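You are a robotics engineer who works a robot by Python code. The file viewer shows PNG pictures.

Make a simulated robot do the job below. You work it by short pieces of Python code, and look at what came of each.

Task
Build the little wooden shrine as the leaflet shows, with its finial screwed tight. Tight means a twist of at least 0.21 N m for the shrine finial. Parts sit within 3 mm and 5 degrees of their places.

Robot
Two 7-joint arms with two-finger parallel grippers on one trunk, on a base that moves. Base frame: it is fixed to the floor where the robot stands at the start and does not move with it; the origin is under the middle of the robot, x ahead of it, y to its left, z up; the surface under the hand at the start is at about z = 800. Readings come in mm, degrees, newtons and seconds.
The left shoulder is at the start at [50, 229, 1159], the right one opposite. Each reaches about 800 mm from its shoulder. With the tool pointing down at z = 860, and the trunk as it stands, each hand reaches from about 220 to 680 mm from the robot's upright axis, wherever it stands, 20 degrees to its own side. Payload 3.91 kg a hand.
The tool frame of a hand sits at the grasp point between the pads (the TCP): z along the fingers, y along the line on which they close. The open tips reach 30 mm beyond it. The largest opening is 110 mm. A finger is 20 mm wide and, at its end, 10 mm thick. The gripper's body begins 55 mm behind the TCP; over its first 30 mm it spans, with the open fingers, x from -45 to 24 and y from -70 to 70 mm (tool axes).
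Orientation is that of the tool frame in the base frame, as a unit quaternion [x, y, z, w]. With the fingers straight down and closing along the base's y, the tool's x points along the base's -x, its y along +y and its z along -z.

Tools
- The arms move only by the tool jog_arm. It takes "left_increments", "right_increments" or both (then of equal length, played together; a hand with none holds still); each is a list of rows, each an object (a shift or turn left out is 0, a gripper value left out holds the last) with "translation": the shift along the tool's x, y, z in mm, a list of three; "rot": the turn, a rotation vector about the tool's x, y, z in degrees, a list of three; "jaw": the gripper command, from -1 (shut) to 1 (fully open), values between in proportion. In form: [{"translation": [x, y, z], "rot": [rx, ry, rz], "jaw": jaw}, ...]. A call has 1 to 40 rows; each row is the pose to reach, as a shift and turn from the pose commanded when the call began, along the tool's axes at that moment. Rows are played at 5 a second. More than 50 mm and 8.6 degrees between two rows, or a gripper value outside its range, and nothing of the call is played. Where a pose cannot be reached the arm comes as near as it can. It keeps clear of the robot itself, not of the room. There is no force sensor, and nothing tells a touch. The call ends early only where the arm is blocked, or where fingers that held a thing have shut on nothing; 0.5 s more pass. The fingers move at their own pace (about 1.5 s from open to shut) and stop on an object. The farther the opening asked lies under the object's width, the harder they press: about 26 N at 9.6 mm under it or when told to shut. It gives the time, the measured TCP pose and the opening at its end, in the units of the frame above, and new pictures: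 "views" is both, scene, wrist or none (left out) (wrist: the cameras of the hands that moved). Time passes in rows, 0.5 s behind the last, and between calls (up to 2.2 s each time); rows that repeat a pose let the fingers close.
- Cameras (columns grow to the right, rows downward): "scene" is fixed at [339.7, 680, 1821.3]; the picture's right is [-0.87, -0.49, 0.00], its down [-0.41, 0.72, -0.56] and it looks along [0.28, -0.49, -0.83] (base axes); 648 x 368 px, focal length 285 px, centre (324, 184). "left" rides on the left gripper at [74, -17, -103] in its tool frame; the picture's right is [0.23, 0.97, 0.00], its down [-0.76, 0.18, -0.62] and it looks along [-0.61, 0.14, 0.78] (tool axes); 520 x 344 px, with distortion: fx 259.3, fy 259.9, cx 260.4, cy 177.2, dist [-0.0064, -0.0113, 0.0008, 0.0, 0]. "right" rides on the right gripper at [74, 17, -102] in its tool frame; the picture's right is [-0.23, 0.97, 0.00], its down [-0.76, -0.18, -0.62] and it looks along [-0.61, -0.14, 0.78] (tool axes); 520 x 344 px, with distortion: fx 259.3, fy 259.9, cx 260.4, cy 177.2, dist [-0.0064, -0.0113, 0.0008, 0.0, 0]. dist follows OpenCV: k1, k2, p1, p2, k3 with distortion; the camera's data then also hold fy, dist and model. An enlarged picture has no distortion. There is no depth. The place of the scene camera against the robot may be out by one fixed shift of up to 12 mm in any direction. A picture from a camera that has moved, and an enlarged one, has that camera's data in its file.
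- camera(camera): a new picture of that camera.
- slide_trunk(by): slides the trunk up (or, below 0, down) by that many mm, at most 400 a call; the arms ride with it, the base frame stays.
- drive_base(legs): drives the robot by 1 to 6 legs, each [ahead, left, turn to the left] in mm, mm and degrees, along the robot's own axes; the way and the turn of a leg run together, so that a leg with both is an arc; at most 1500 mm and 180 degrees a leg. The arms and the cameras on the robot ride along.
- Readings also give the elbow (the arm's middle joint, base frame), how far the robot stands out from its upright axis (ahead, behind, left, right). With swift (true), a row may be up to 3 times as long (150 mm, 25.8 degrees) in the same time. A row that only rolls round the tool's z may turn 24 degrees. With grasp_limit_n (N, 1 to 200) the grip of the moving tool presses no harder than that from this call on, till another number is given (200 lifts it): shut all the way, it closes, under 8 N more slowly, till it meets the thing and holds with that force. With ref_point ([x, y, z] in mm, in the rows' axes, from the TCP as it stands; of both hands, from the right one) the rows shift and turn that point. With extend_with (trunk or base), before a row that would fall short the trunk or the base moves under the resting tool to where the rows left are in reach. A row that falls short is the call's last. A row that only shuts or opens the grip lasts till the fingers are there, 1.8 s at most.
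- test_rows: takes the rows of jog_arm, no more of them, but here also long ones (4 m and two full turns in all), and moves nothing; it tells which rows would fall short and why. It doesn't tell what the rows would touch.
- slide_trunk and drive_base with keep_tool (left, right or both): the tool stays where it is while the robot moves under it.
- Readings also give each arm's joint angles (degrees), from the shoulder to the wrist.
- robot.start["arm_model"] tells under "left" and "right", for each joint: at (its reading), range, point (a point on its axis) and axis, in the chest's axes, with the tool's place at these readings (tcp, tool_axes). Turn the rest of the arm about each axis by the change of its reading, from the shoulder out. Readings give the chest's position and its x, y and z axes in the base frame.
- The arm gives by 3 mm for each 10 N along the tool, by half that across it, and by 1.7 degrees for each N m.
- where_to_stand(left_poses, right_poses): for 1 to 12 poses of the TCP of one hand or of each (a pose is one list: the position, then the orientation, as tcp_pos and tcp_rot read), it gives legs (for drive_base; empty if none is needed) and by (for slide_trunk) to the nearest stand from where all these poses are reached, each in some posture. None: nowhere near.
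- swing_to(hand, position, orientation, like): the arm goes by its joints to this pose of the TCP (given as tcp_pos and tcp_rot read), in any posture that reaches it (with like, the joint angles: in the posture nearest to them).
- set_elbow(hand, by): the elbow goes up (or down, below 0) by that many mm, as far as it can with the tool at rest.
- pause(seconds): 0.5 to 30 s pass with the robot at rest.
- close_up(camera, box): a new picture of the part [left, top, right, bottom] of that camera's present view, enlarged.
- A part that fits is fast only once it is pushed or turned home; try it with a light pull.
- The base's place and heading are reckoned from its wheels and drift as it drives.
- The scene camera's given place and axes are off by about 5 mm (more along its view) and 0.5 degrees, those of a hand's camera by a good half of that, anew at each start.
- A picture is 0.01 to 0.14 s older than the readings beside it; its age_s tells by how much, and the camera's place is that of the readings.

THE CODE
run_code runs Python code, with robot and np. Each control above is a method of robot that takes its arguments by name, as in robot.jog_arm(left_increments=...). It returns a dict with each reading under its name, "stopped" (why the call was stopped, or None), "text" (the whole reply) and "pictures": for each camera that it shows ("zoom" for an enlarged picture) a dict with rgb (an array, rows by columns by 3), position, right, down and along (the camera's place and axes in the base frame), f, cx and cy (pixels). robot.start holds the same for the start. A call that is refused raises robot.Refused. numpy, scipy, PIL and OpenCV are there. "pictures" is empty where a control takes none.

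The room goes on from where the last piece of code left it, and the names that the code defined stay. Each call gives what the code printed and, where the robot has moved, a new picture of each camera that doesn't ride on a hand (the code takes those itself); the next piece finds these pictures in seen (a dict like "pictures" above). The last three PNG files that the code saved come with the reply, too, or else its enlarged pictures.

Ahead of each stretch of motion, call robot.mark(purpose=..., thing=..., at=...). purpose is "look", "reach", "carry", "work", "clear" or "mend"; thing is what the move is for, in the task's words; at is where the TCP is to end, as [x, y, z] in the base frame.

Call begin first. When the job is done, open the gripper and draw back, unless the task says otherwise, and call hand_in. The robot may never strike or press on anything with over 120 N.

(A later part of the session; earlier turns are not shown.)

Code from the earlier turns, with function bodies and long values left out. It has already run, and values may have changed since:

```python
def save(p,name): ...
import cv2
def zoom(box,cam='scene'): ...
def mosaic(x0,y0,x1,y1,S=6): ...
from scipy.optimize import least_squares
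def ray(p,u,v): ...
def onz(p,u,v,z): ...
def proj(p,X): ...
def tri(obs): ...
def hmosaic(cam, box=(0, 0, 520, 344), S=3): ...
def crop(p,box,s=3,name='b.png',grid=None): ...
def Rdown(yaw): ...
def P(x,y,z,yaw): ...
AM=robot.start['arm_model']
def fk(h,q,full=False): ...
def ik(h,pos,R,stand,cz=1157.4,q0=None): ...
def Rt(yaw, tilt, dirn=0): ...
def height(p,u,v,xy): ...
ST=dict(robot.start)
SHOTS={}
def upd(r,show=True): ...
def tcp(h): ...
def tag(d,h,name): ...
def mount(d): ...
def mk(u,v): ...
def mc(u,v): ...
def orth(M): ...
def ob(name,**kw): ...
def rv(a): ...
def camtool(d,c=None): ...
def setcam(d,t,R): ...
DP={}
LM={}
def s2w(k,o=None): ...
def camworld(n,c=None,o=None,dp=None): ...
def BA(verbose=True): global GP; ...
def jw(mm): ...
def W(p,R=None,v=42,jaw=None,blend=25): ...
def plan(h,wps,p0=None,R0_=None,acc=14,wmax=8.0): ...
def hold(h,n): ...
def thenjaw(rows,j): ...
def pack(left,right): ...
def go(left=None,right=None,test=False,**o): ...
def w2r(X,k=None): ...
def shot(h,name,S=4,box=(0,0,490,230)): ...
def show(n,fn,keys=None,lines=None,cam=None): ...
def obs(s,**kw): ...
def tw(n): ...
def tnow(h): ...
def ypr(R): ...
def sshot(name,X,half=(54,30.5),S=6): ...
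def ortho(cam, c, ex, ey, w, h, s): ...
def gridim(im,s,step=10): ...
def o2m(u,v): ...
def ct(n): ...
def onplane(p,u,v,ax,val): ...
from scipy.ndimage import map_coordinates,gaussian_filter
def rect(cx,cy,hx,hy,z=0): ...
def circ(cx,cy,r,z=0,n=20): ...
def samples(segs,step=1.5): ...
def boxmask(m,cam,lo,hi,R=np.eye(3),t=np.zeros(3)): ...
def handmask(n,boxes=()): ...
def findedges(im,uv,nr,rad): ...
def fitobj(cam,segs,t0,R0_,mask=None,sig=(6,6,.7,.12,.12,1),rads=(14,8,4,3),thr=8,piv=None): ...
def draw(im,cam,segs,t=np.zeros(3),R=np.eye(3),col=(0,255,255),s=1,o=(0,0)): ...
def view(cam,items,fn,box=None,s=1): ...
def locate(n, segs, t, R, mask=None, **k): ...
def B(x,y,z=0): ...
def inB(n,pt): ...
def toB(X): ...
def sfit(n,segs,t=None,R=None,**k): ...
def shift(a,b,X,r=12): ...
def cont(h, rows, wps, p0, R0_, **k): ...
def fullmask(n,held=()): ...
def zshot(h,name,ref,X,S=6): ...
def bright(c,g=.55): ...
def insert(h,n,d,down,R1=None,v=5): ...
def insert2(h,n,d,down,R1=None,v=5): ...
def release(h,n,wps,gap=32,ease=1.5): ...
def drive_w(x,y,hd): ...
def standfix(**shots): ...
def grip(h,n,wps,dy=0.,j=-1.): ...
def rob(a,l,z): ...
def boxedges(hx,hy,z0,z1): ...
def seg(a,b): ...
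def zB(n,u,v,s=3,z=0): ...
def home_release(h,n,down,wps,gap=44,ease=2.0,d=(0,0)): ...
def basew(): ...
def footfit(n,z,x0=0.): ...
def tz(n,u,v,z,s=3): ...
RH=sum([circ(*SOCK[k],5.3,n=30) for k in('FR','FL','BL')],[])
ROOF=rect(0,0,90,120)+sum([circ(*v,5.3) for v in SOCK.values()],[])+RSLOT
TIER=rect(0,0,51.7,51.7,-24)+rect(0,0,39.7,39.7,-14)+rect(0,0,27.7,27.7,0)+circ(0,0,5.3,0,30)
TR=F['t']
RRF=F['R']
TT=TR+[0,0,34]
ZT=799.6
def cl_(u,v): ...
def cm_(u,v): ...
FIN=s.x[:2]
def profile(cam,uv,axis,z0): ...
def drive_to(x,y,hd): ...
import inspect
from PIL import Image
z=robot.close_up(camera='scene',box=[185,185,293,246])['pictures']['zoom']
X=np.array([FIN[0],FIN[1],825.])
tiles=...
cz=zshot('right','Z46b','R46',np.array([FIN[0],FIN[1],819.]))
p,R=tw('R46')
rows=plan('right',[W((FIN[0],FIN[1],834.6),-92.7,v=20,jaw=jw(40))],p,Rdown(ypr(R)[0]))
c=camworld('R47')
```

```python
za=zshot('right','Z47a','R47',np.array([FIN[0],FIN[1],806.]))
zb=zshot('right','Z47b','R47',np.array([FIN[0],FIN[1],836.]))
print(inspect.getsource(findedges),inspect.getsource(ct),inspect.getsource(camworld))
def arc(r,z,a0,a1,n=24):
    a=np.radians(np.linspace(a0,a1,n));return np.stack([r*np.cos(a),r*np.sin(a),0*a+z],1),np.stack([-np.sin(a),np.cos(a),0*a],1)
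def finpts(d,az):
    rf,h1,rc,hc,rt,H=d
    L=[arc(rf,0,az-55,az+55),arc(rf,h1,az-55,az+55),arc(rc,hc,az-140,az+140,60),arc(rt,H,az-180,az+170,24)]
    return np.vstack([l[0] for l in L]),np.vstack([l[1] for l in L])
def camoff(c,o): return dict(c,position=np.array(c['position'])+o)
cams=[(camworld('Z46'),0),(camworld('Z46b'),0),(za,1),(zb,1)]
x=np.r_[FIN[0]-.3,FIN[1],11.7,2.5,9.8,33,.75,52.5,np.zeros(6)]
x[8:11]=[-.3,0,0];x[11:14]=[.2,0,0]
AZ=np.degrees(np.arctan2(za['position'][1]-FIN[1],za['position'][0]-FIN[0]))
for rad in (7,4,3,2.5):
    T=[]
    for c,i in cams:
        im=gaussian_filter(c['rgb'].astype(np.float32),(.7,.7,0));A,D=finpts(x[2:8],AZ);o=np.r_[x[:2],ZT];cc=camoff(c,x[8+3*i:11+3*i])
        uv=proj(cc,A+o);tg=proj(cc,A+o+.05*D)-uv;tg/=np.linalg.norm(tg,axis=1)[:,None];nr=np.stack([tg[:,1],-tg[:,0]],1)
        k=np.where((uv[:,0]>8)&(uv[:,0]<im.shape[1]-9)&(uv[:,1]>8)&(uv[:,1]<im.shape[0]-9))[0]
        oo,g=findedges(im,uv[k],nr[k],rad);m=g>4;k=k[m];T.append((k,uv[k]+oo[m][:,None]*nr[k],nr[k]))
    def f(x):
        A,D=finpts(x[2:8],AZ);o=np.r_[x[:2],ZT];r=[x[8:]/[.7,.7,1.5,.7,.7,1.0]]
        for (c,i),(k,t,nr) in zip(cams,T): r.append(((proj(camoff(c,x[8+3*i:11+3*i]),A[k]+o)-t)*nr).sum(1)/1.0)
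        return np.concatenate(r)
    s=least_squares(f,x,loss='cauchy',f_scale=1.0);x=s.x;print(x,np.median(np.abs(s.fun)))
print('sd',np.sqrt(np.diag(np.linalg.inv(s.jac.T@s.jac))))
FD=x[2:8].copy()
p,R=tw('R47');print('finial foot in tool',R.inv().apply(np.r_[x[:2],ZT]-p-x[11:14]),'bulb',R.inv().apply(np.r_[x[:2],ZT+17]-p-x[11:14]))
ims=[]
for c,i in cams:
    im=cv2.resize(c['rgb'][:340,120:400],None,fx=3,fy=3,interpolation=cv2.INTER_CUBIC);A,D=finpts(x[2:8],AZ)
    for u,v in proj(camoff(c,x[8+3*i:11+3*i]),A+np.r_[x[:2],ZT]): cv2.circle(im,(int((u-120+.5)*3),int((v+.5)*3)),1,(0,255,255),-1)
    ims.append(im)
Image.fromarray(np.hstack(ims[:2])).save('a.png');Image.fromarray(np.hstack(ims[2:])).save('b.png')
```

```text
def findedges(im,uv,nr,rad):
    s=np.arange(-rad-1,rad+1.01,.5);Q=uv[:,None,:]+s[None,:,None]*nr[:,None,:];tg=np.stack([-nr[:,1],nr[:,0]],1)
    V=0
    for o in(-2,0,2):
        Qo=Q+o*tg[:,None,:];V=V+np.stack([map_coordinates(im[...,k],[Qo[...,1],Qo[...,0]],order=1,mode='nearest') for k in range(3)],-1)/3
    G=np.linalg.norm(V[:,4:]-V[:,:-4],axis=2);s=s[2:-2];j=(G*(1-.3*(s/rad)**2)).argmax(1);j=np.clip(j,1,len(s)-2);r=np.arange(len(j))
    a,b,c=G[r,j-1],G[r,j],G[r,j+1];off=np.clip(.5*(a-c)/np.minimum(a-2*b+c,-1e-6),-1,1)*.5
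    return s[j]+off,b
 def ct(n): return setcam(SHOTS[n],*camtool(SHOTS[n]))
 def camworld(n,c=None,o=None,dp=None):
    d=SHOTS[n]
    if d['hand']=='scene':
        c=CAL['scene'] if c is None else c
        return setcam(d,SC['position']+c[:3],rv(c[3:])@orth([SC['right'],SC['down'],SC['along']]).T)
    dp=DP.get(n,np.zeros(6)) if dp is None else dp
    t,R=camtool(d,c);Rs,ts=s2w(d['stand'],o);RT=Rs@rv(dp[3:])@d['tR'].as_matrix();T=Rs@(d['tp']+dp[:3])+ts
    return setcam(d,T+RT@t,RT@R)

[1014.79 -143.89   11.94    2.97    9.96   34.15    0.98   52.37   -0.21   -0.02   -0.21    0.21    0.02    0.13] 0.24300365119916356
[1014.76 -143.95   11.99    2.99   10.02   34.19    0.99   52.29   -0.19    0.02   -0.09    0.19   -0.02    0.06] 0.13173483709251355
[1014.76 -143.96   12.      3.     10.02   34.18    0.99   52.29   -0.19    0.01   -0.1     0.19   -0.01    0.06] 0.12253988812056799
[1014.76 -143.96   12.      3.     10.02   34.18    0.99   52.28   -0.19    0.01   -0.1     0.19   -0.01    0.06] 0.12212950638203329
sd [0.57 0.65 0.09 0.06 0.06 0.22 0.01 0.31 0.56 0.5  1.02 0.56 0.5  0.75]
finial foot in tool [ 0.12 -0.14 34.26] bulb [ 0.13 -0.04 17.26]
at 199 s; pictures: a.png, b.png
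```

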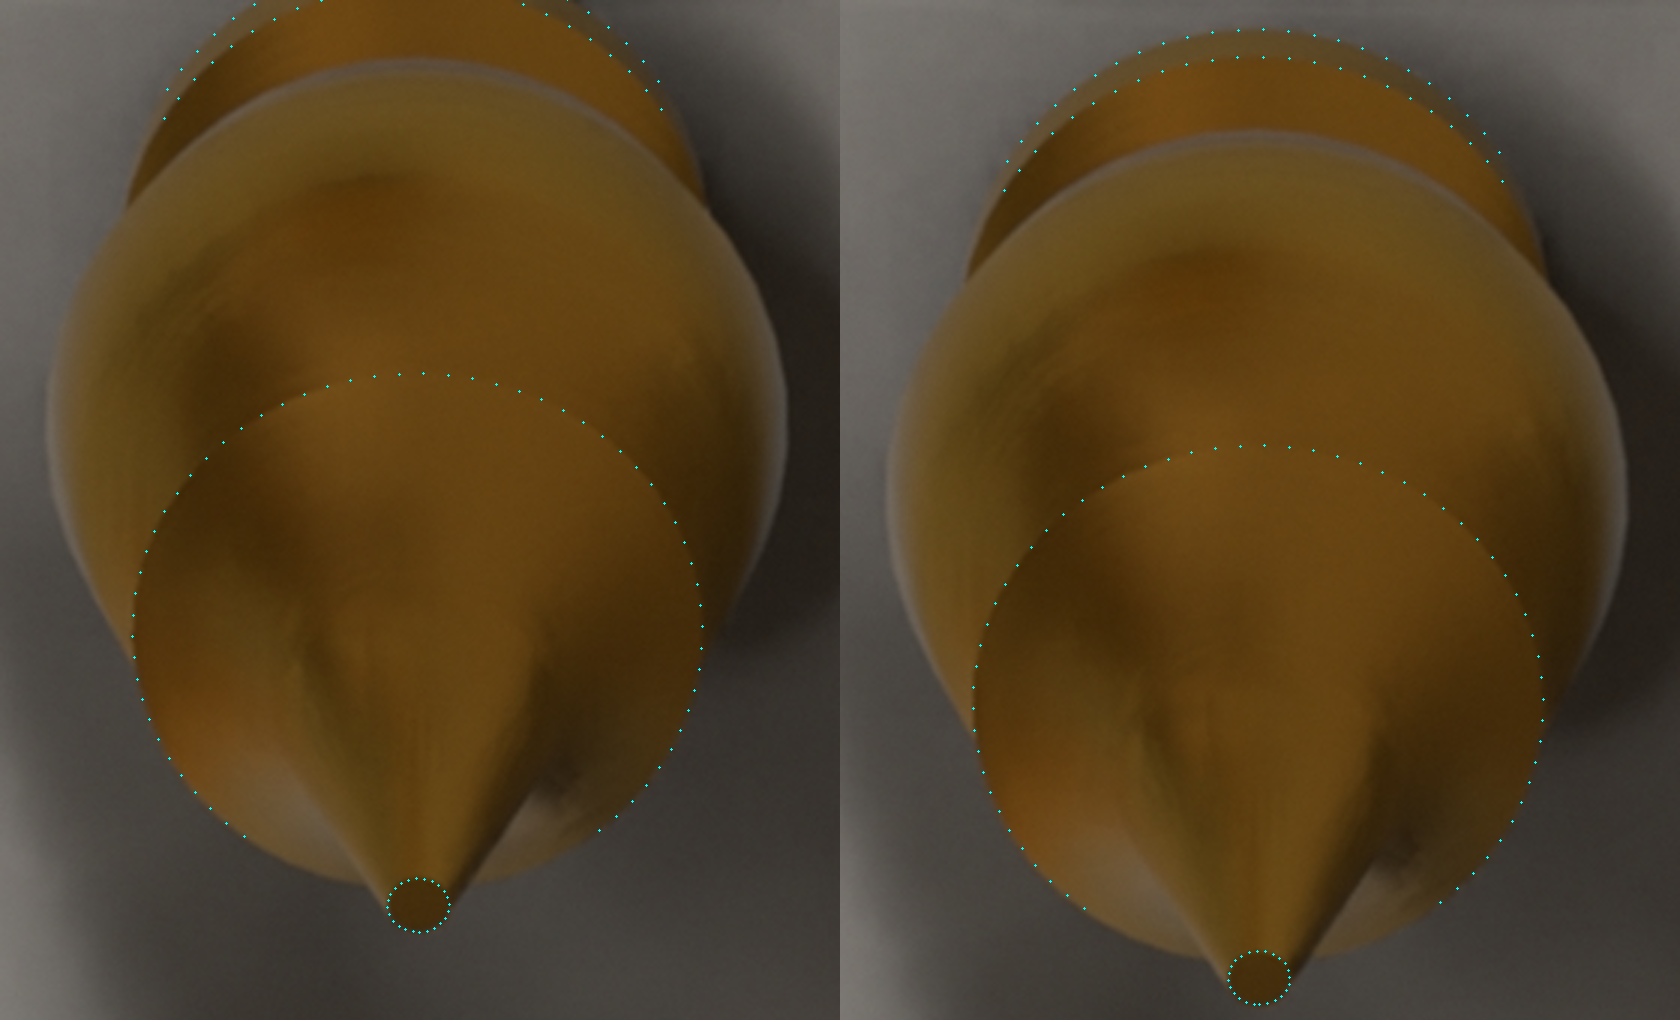

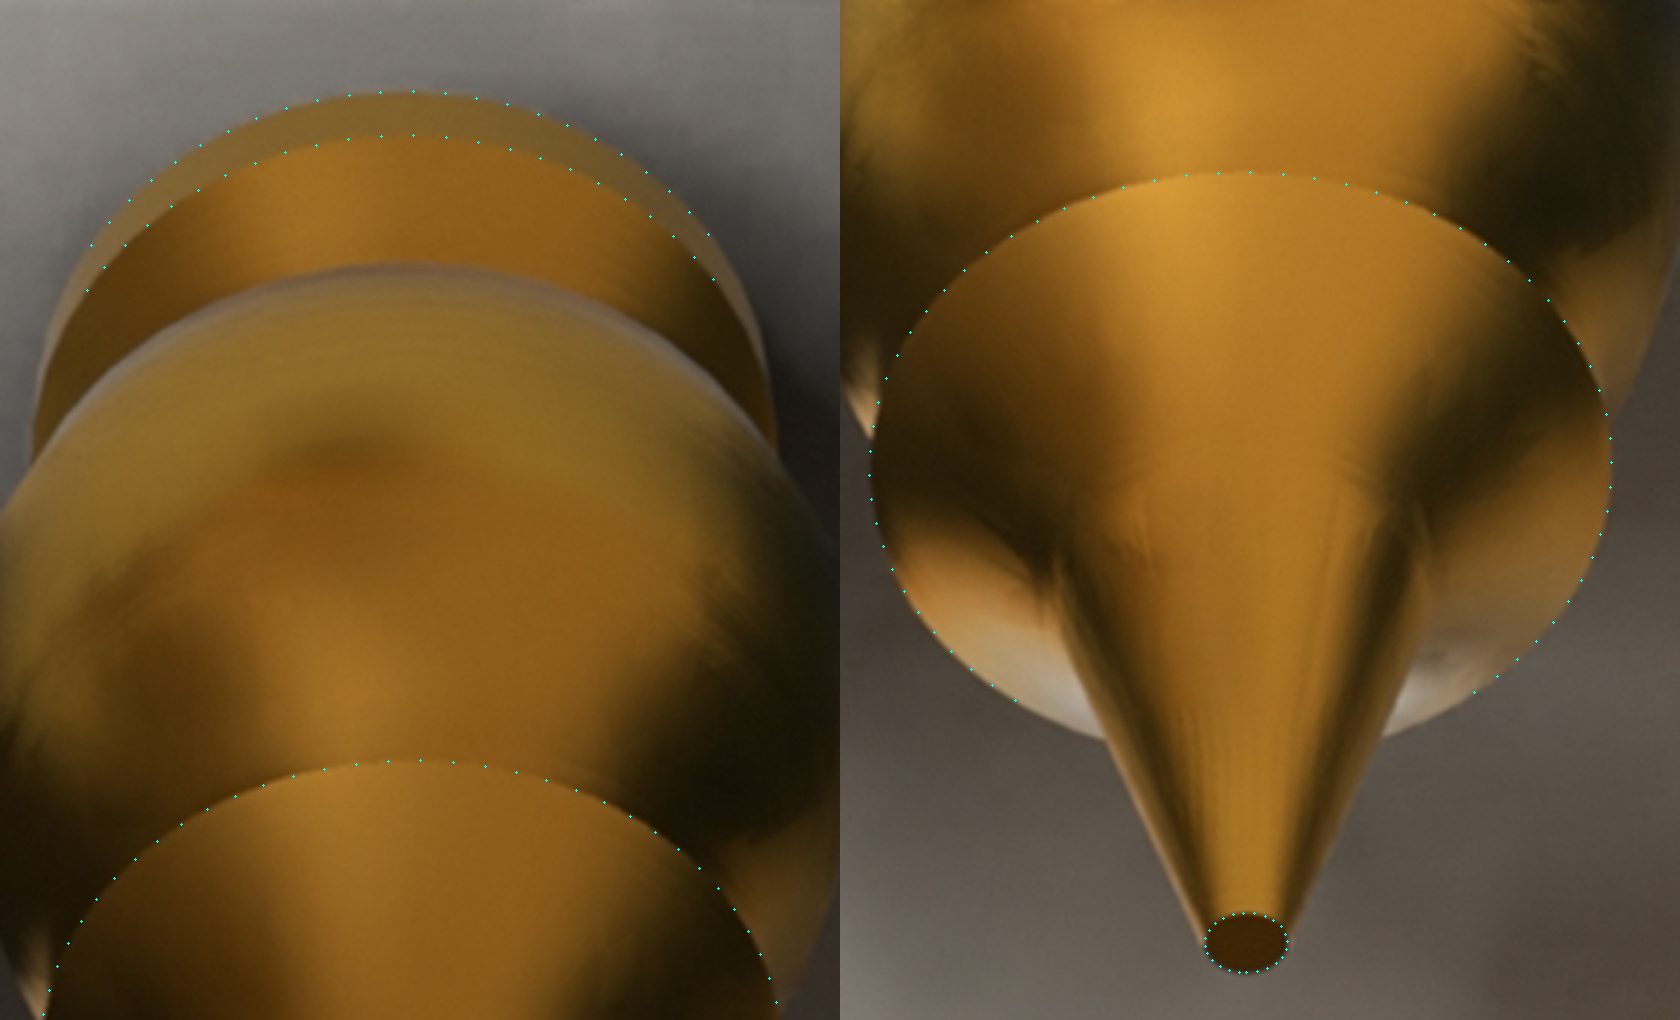

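```python
FD=np.array([12,3,10,34,1,52.])
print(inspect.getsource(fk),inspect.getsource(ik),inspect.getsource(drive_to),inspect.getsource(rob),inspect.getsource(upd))
print({k:v for k,v in ST.items() if k not in('text','pictures','arm_model')})
for n in list(SHOTS)[-26:]:
    d=SHOTS[n]
    if d['hand']!='scene': print(n,d['stand'],tw(n)[0],ypr(tw(n)[1]),[k for k in d if k not in('rgb','position','right','down','along','f','cx','cy')])
```

```text
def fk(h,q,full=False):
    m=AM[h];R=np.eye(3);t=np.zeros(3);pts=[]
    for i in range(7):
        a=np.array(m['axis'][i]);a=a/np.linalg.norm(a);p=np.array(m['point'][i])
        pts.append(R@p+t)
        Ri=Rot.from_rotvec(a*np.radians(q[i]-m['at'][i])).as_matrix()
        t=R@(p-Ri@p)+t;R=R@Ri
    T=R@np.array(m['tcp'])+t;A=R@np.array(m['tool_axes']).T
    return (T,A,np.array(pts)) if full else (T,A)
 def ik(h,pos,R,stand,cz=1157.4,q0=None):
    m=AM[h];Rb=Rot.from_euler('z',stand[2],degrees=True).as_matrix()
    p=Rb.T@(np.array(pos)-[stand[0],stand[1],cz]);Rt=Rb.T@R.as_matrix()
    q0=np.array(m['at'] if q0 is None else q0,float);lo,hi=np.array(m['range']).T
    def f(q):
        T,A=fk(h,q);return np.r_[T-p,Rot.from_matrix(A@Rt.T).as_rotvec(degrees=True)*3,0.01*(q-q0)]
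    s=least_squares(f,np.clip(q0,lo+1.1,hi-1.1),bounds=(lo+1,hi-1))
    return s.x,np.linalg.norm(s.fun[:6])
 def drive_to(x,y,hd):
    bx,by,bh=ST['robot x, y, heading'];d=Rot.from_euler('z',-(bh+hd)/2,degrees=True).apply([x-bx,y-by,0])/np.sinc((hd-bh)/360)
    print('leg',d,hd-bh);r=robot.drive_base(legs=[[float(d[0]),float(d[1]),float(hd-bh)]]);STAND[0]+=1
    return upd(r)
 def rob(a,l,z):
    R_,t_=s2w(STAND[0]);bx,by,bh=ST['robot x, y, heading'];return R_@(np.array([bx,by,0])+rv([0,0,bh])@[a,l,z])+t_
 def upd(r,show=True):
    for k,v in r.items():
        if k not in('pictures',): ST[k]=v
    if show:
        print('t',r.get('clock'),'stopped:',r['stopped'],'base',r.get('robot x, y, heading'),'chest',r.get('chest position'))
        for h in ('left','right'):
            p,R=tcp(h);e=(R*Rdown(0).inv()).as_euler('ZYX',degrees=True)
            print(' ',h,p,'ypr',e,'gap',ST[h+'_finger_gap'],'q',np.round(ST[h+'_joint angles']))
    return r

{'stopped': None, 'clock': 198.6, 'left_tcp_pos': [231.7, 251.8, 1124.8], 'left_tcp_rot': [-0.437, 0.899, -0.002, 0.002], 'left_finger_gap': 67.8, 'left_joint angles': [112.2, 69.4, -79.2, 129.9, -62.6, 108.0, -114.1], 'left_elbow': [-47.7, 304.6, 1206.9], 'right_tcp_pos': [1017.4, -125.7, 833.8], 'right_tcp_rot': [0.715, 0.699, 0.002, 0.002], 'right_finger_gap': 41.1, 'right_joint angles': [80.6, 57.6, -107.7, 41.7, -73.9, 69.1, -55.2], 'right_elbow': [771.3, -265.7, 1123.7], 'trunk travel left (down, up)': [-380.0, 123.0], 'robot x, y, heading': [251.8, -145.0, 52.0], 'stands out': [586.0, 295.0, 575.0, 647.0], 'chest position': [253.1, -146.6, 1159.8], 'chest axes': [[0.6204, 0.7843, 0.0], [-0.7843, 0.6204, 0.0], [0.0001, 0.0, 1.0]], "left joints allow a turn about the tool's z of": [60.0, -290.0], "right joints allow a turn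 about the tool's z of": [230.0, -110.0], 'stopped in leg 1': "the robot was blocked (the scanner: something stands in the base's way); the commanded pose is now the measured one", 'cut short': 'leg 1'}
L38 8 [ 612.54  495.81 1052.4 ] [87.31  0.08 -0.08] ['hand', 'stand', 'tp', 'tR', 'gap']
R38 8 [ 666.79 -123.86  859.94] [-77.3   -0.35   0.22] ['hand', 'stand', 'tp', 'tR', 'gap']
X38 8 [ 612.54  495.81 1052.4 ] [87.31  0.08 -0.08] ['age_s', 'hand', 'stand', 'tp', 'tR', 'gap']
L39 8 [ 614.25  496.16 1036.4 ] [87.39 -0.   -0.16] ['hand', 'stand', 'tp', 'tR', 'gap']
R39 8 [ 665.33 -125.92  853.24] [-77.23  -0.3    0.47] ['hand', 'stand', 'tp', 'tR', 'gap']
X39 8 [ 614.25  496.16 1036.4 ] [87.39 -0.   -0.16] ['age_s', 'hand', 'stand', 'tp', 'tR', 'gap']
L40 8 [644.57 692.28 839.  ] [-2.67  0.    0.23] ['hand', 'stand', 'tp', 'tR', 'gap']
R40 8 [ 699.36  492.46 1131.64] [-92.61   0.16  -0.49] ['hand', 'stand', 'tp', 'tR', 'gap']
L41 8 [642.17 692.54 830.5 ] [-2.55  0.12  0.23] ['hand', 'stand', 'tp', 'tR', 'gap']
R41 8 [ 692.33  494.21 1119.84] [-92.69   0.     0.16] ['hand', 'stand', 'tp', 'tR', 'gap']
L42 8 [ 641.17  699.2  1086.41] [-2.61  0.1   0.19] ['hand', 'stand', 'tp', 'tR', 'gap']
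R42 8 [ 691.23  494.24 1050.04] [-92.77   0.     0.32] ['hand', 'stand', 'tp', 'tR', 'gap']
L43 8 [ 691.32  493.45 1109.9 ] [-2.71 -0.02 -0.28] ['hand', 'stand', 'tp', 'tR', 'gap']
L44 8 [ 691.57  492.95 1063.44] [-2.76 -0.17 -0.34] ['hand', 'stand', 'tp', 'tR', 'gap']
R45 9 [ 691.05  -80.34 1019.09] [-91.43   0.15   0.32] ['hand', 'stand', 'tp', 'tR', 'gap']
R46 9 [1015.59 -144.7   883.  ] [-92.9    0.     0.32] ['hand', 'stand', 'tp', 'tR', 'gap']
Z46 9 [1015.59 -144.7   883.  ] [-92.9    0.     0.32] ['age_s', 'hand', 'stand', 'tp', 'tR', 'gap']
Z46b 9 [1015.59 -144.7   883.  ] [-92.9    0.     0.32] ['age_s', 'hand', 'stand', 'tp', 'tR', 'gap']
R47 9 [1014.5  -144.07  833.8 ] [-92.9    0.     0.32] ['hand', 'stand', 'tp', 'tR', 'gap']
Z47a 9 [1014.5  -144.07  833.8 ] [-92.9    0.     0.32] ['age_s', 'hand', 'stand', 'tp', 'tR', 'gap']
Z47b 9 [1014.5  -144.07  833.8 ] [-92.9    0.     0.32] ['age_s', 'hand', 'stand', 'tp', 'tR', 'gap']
at 199 s; pictures: none, as the robot has not moved
```

```python
ROD=TR+np.array([0,0,74.]);print(ROD,AM['right']['range'])
q0=[109,77,-100,130,-82,94,-120]
for st in [(250,400,15),(250,470,15),(250,450,25),(250,400,30),(240,520,10),(250,350,40),(250,300,50)]:
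    q,e=ik('right',ROD+[0,0,34],Rdown(45),st,1159.8,q0)
    T,A,P=fk('right',q,True);Rz=rv([0,0,st[2]])
    print(st,np.round(q),round(e,2),'elbow',np.round(Rz@P[3]+[st[0],st[1],1159.8]),'wrist',np.round(Rz@P[5]+[st[0],st[1],1159.8]),'robot frame',np.round(T))
```

```text
[ 691.56  493.41 1071.79] [[-66.0, 170.0], [-23.0, 147.0], [-147.0, 147.0], [2.0, 144.0], [-164.0, 164.0], [-115.0, 115.0], [-172.0, 172.0]]
(250, 400, 15) [ 109.   17.  -90.   87.  -72.   96. -139.] 0.0 elbow [ 652.  198. 1257.] wrist [ 692.  493. 1296.] robot frame [451. -24. -54.]
(250, 470, 15) [ 110.   30.  -90.   98.  -71.   97. -140.] 0.0 elbow [ 647.  199. 1255.] wrist [ 692.  493. 1296.] robot frame [433. -92. -54.]
(250, 450, 25) [ 112.   40.  -92.  105.  -71.   97. -133.] 0.0 elbow [ 681.  196. 1251.] wrist [ 692.  493. 1296.] robot frame [ 419. -147.  -54.]
(250, 400, 30) [ 111.   38.  -92.  103.  -71.   97. -129.] 0.0 elbow [ 703.  196. 1253.] wrist [ 692.  493. 1296.] robot frame [ 429. -140.  -54.]
(240, 520, 10) [ 109.   31.  -90.   98.  -72.   97. -147.] 0.0 elbow [ 610.  207. 1252.] wrist [ 692.  493. 1296.] robot frame [ 440. -105.  -54.]
(250, 350, 40) [ 112.   43.  -93.  104.  -71.   98. -123.] 0.0 elbow [ 733.  199. 1250.] wrist [ 692.  493. 1296.] robot frame [ 430. -174.  -54.]
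(250, 300, 50) [ 113.   49.  -95.  104.  -72.   99. -119.] 0.0 elbow [ 756.  204. 1244.] wrist [ 692.  493. 1296.] robot frame [ 432. -214.  -54.]
at 199 s; pictures: none, as the robot has not moved
```

```python
C=rob(395,-150,1150);print(C)
robot.mark(purpose='carry',thing='shrine finial',at=[float(x) for x in ROD+[0,0,34]])
rows=grip('right','R47',[W((FIN[0]-.5,FIN[1],905),-92.7,v=30,blend=30),W((895,-232,965),-58,blend=60),W((755,-205,1030),-20,blend=60),W(C,78)])
t=go(right=rows,test=True)
if 'every row' in t['text']:
    r=go(right=rows)
    shot('right','R48');DP['R48']=np.zeros(6)
    show('R48','a.png')
```

```text
[ 616.02   66.76 1150.  ]
29 rows: every row is in reach
29 rows
t 205.3 stopped: None base [251.8, -145.0, 52.0] chest [252.4, -146.2, 1159.9]
  left [ 231.9  249.9 1124.2] ypr [51.85 -0.11 -0.31] gap 67.8 q [ 112.   69.  -79.  130.  -63.  108. -114.]
  right [ 612.    70.  1148.5] ypr [80.02 -0.22  0.26] gap 26.5 q [ 114.   41.  -85.  107.  -66.  103. -138.]
at 205 s; pictures: scene, a.png
```

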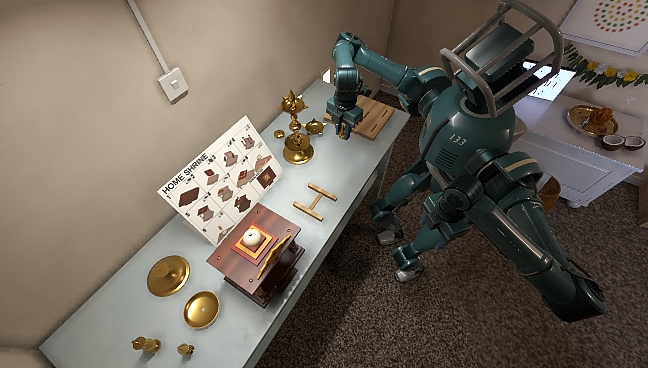

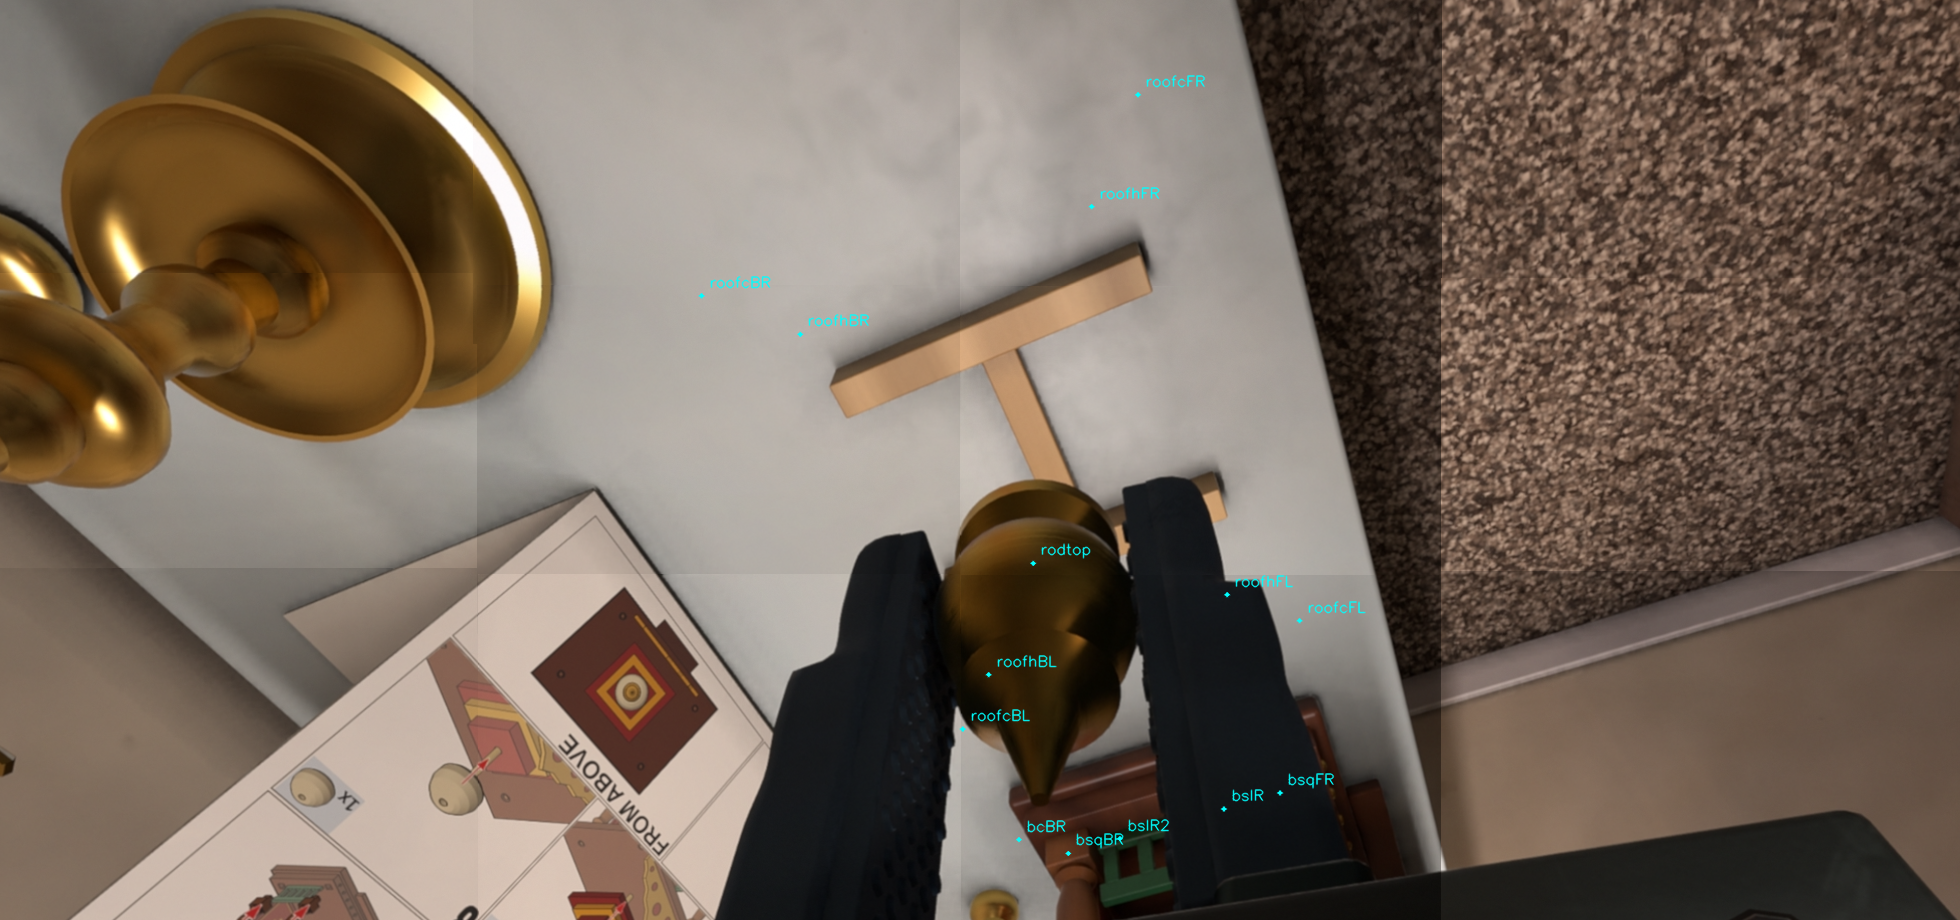

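```python
print(ST['right_elbow'],ST['left_elbow'])
r=drive_w(245,440,15)
print(basew(),tnow('right')[0],ypr(tnow('right')[1]))
shot('right','R49');DP['R49']=np.zeros(6)
view(camworld('R49'),[(ROOF,TR,RRF),(TIER,TT,RRF)],'a.png')
```

```text
[751.4, -188.4, 1262.5] [-49.6, 301.2, 1211.6]
leg [316.34 499.63   0.  ] -35.400078960052745
t 210.4 stopped: None base [232.2, 423.8, 16.2] chest [230.8, 422.5, 1159.9]
  left [ 445.2  756.  1124.2] ypr [16.21 -0.06 -0.36] gap 67.8 q [ 112.   69.  -79.  130.  -63.  108. -114.]
  right [ 651.4  389.  1149.7] ypr [44.41 -0.34  0.23] gap 26.5 q [ 114.   41.  -85.  107.  -66.  103. -138.]
[244.95 427.14  14.6 ] [ 663.02  380.65 1149.7 ] [42.81 -0.34  0.23]
at 210 s; pictures: scene, a.png
```

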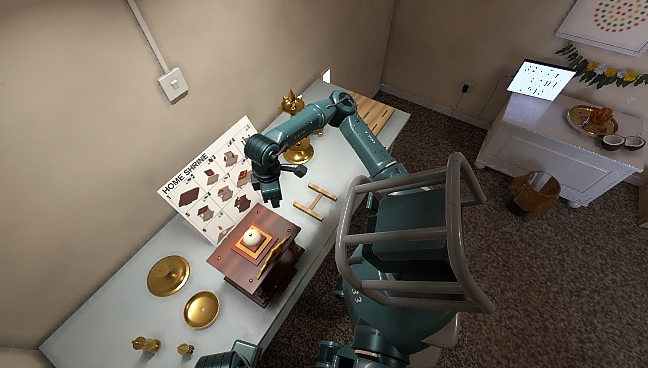

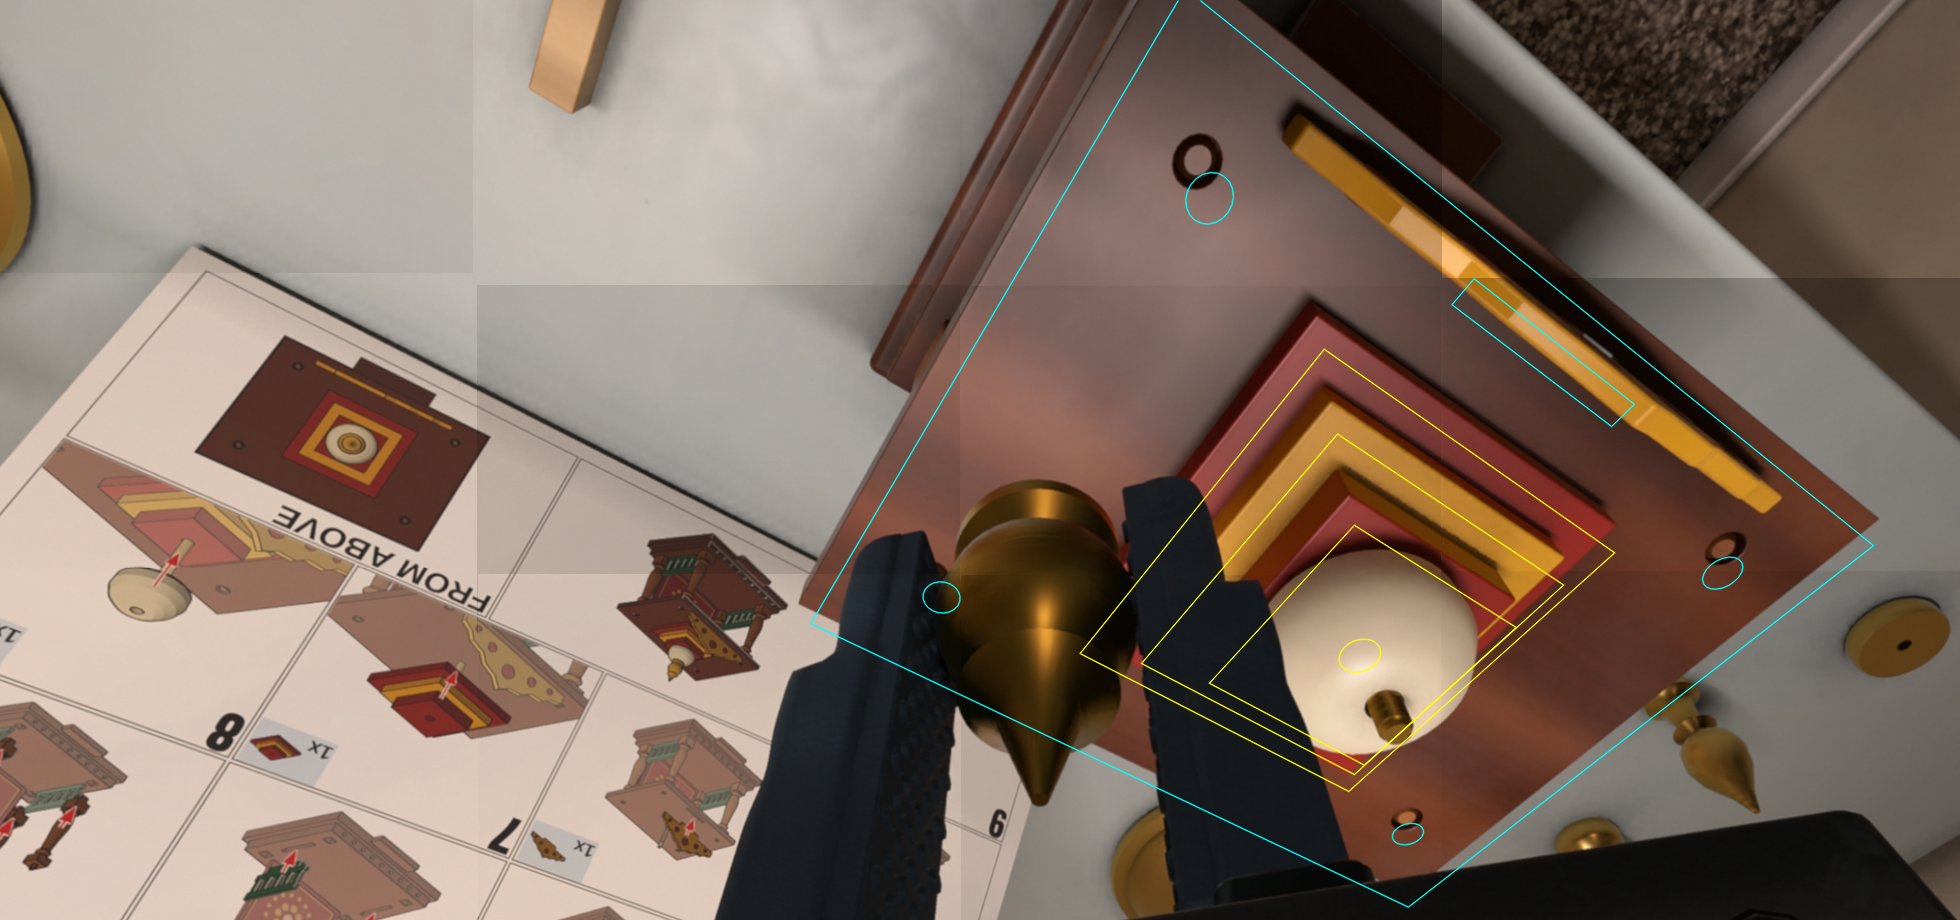

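```python
print(RH if not isinstance(RH,list) else RH[:4]);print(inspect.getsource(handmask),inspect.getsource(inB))
c=camworld('R49')
for k,uv in dict(nFR=(1209.5,198),nFL=(1722.5,573),nBL=(1408,834),ncFL=(1873,546),ncBR=(810.5,624)).items():
    LM[k]=onz(c,uv,TR[2]) if True else None
    print(k,RRF.T@(LM[k]-TR))
```

```text
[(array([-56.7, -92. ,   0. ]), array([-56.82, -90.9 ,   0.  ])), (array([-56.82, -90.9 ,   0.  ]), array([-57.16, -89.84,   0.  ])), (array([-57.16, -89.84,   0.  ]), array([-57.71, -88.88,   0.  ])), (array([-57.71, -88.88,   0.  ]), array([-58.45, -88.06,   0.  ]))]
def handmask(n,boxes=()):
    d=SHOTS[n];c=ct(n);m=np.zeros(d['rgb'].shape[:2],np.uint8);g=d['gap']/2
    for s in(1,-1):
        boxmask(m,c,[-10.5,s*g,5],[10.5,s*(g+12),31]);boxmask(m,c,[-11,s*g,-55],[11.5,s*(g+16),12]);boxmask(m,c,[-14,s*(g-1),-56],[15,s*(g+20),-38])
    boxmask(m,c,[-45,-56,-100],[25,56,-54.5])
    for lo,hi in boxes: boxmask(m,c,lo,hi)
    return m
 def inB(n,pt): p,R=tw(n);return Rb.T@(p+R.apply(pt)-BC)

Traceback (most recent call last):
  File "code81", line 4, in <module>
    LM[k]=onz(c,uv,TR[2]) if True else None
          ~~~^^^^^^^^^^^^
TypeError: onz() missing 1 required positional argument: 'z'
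at 210 s; pictures: none, as the robot has not moved
```

```python
c=camworld('R49')
for k,uv in dict(nFR=(1209.5,198),nFL=(1722.5,573),nBL=(1408,834),ncFL=(1873,546),ncBR=(810.5,624)).items():
    LM[k]=onz(c,uv[0],uv[1],TR[2]);print(k,RRF.T@(LM[k]-TR))
standfix(R49=dict(nFR=(1197.5,161),nFL=(1725.5,548),nBL=(1407.5,819),ncFL=(1878,519),ncBR=(799,604)))
FBOX=[([-14,-14,-19],[14,14,35])]
F=locate('R49',ROOF,TR,RRF,handmask('R49',FBOX),rads=(6,4,3),sig=(2,2,1.5,.3,.3,.5))
print(basew())
# finial in the hand
def finfit(cams,t0,R0=np.eye(3),az=0,sig=(1,1,1,2,2,.001),rads=(8,4,3,2.5),fn=None):
    x=np.zeros(6);A,D=finpts(FD,az)
    def P(x,A): return (A-[0,0,17])@(rv(x[3:])@R0).T+t0+R0@[0,0,17]+x[:3]
    for rad in rads:
        T=[]
        for c in cams:
            im=gaussian_filter(c['rgb'].astype(np.float32),(.7,.7,0))
            uv=proj(c,P(x,A));tg=proj(c,P(x,A+.05*D))-uv;tg/=np.linalg.norm(tg,axis=1)[:,None];nr=np.stack([tg[:,1],-tg[:,0]],1)
            k=np.where((uv[:,0]>8)&(uv[:,0]<im.shape[1]-9)&(uv[:,1]>8)&(uv[:,1]<im.shape[0]-9))[0]
            oo,g=findedges(im,uv[k],nr[k],rad);m=g>4;k=k[m];T.append((k,uv[k]+oo[m][:,None]*nr[k],nr[k]))
        def f(x): return np.concatenate([x/sig]+[((proj(c,P(x,A[k]))-t)*nr).sum(1) for c,(k,t,nr) in zip(cams,T)])
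        s=least_squares(f,x,loss='cauchy',x_scale=sig);x=s.x
    print(' finfit',x,'n',len(s.fun)-6,'med',np.median(np.abs(s.fun)).round(2),'foot',P(x,np.zeros((1,3)))[0])
    if fn:
        ims=[]
        for c in cams:
            im=cv2.resize(np.clip(c['rgb'][:340,100:420]*1.5,0,255).astype(np.uint8),None,fx=3,fy=3,interpolation=cv2.INTER_CUBIC)
            for u,v in proj(c,P(x,A)): cv2.circle(im,(int((u-100+.5)*3),int((v+.5)*3)),1,(0,255,255),-1)
            ims.append(im)
        Image.fromarray(np.hstack(ims)).save(fn)
    return P(x,np.zeros((1,3)))[0],x
def finhand(n,fn=None,z0=34.2,rads=(8,4,3,2.5)):
    p,R=tw(n);zshot('right',n+'a',n,p+R.apply([0,0,z0-6]));zshot('right',n+'b',n,p+R.apply([0,0,z0-36]))
    return finfit([ct(n+'a'),ct(n+'b')],np.array([0,0,z0]),np.diag([1.,-1,-1]),13,fn=fn,rads=rads)
FH,_=finhand('R49','b.png')
view(camworld('R49'),[(ROOF,TR,RRF),(TIER,TT,RRF),(circ(0,0,3.3),ROD,np.eye(3))],'a.png')
cz=zshot('right','Z49','R49',ROD-[0,0,4])
view(cz,[(circ(0,0,3.3),ROD,np.eye(3))],'c.png',box=(160,90,360,250),s=7)
```

```text
nFR [-62.09 -91.95   0.  ]
nFL [-62.03  92.13  -0.  ]
nBL [62.   92.26 -0.  ]
ncFL [-89.83 120.24  -0.  ]
ncBR [  90.21 -119.82    0.  ]
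R49 rms 0.57 dp [ 0.01  0.02  0.07 -0.02  0.01 -0.01] []
SOFF [18.16 11.82 -1.91]
 fit n 286 med|e| 0.53 inl 0.75 x [ 0.32 -0.06  0.31 -0.02  0.1   0.09]
 tool [ 667.18  386.9  1149.46] [42.41 -0.4   0.17] DP [-0.56  0.   -0.24  0.   -0.08 -0.09]
[249.93 435.61  14.29]
 finfit [ 0.06 -0.04 -0.46  0.22  0.07  0.  ] n 148 med 0.21 foot [ 0.08 -0.11 33.74]
at 210 s; pictures: b.png, a.png, c.png
```

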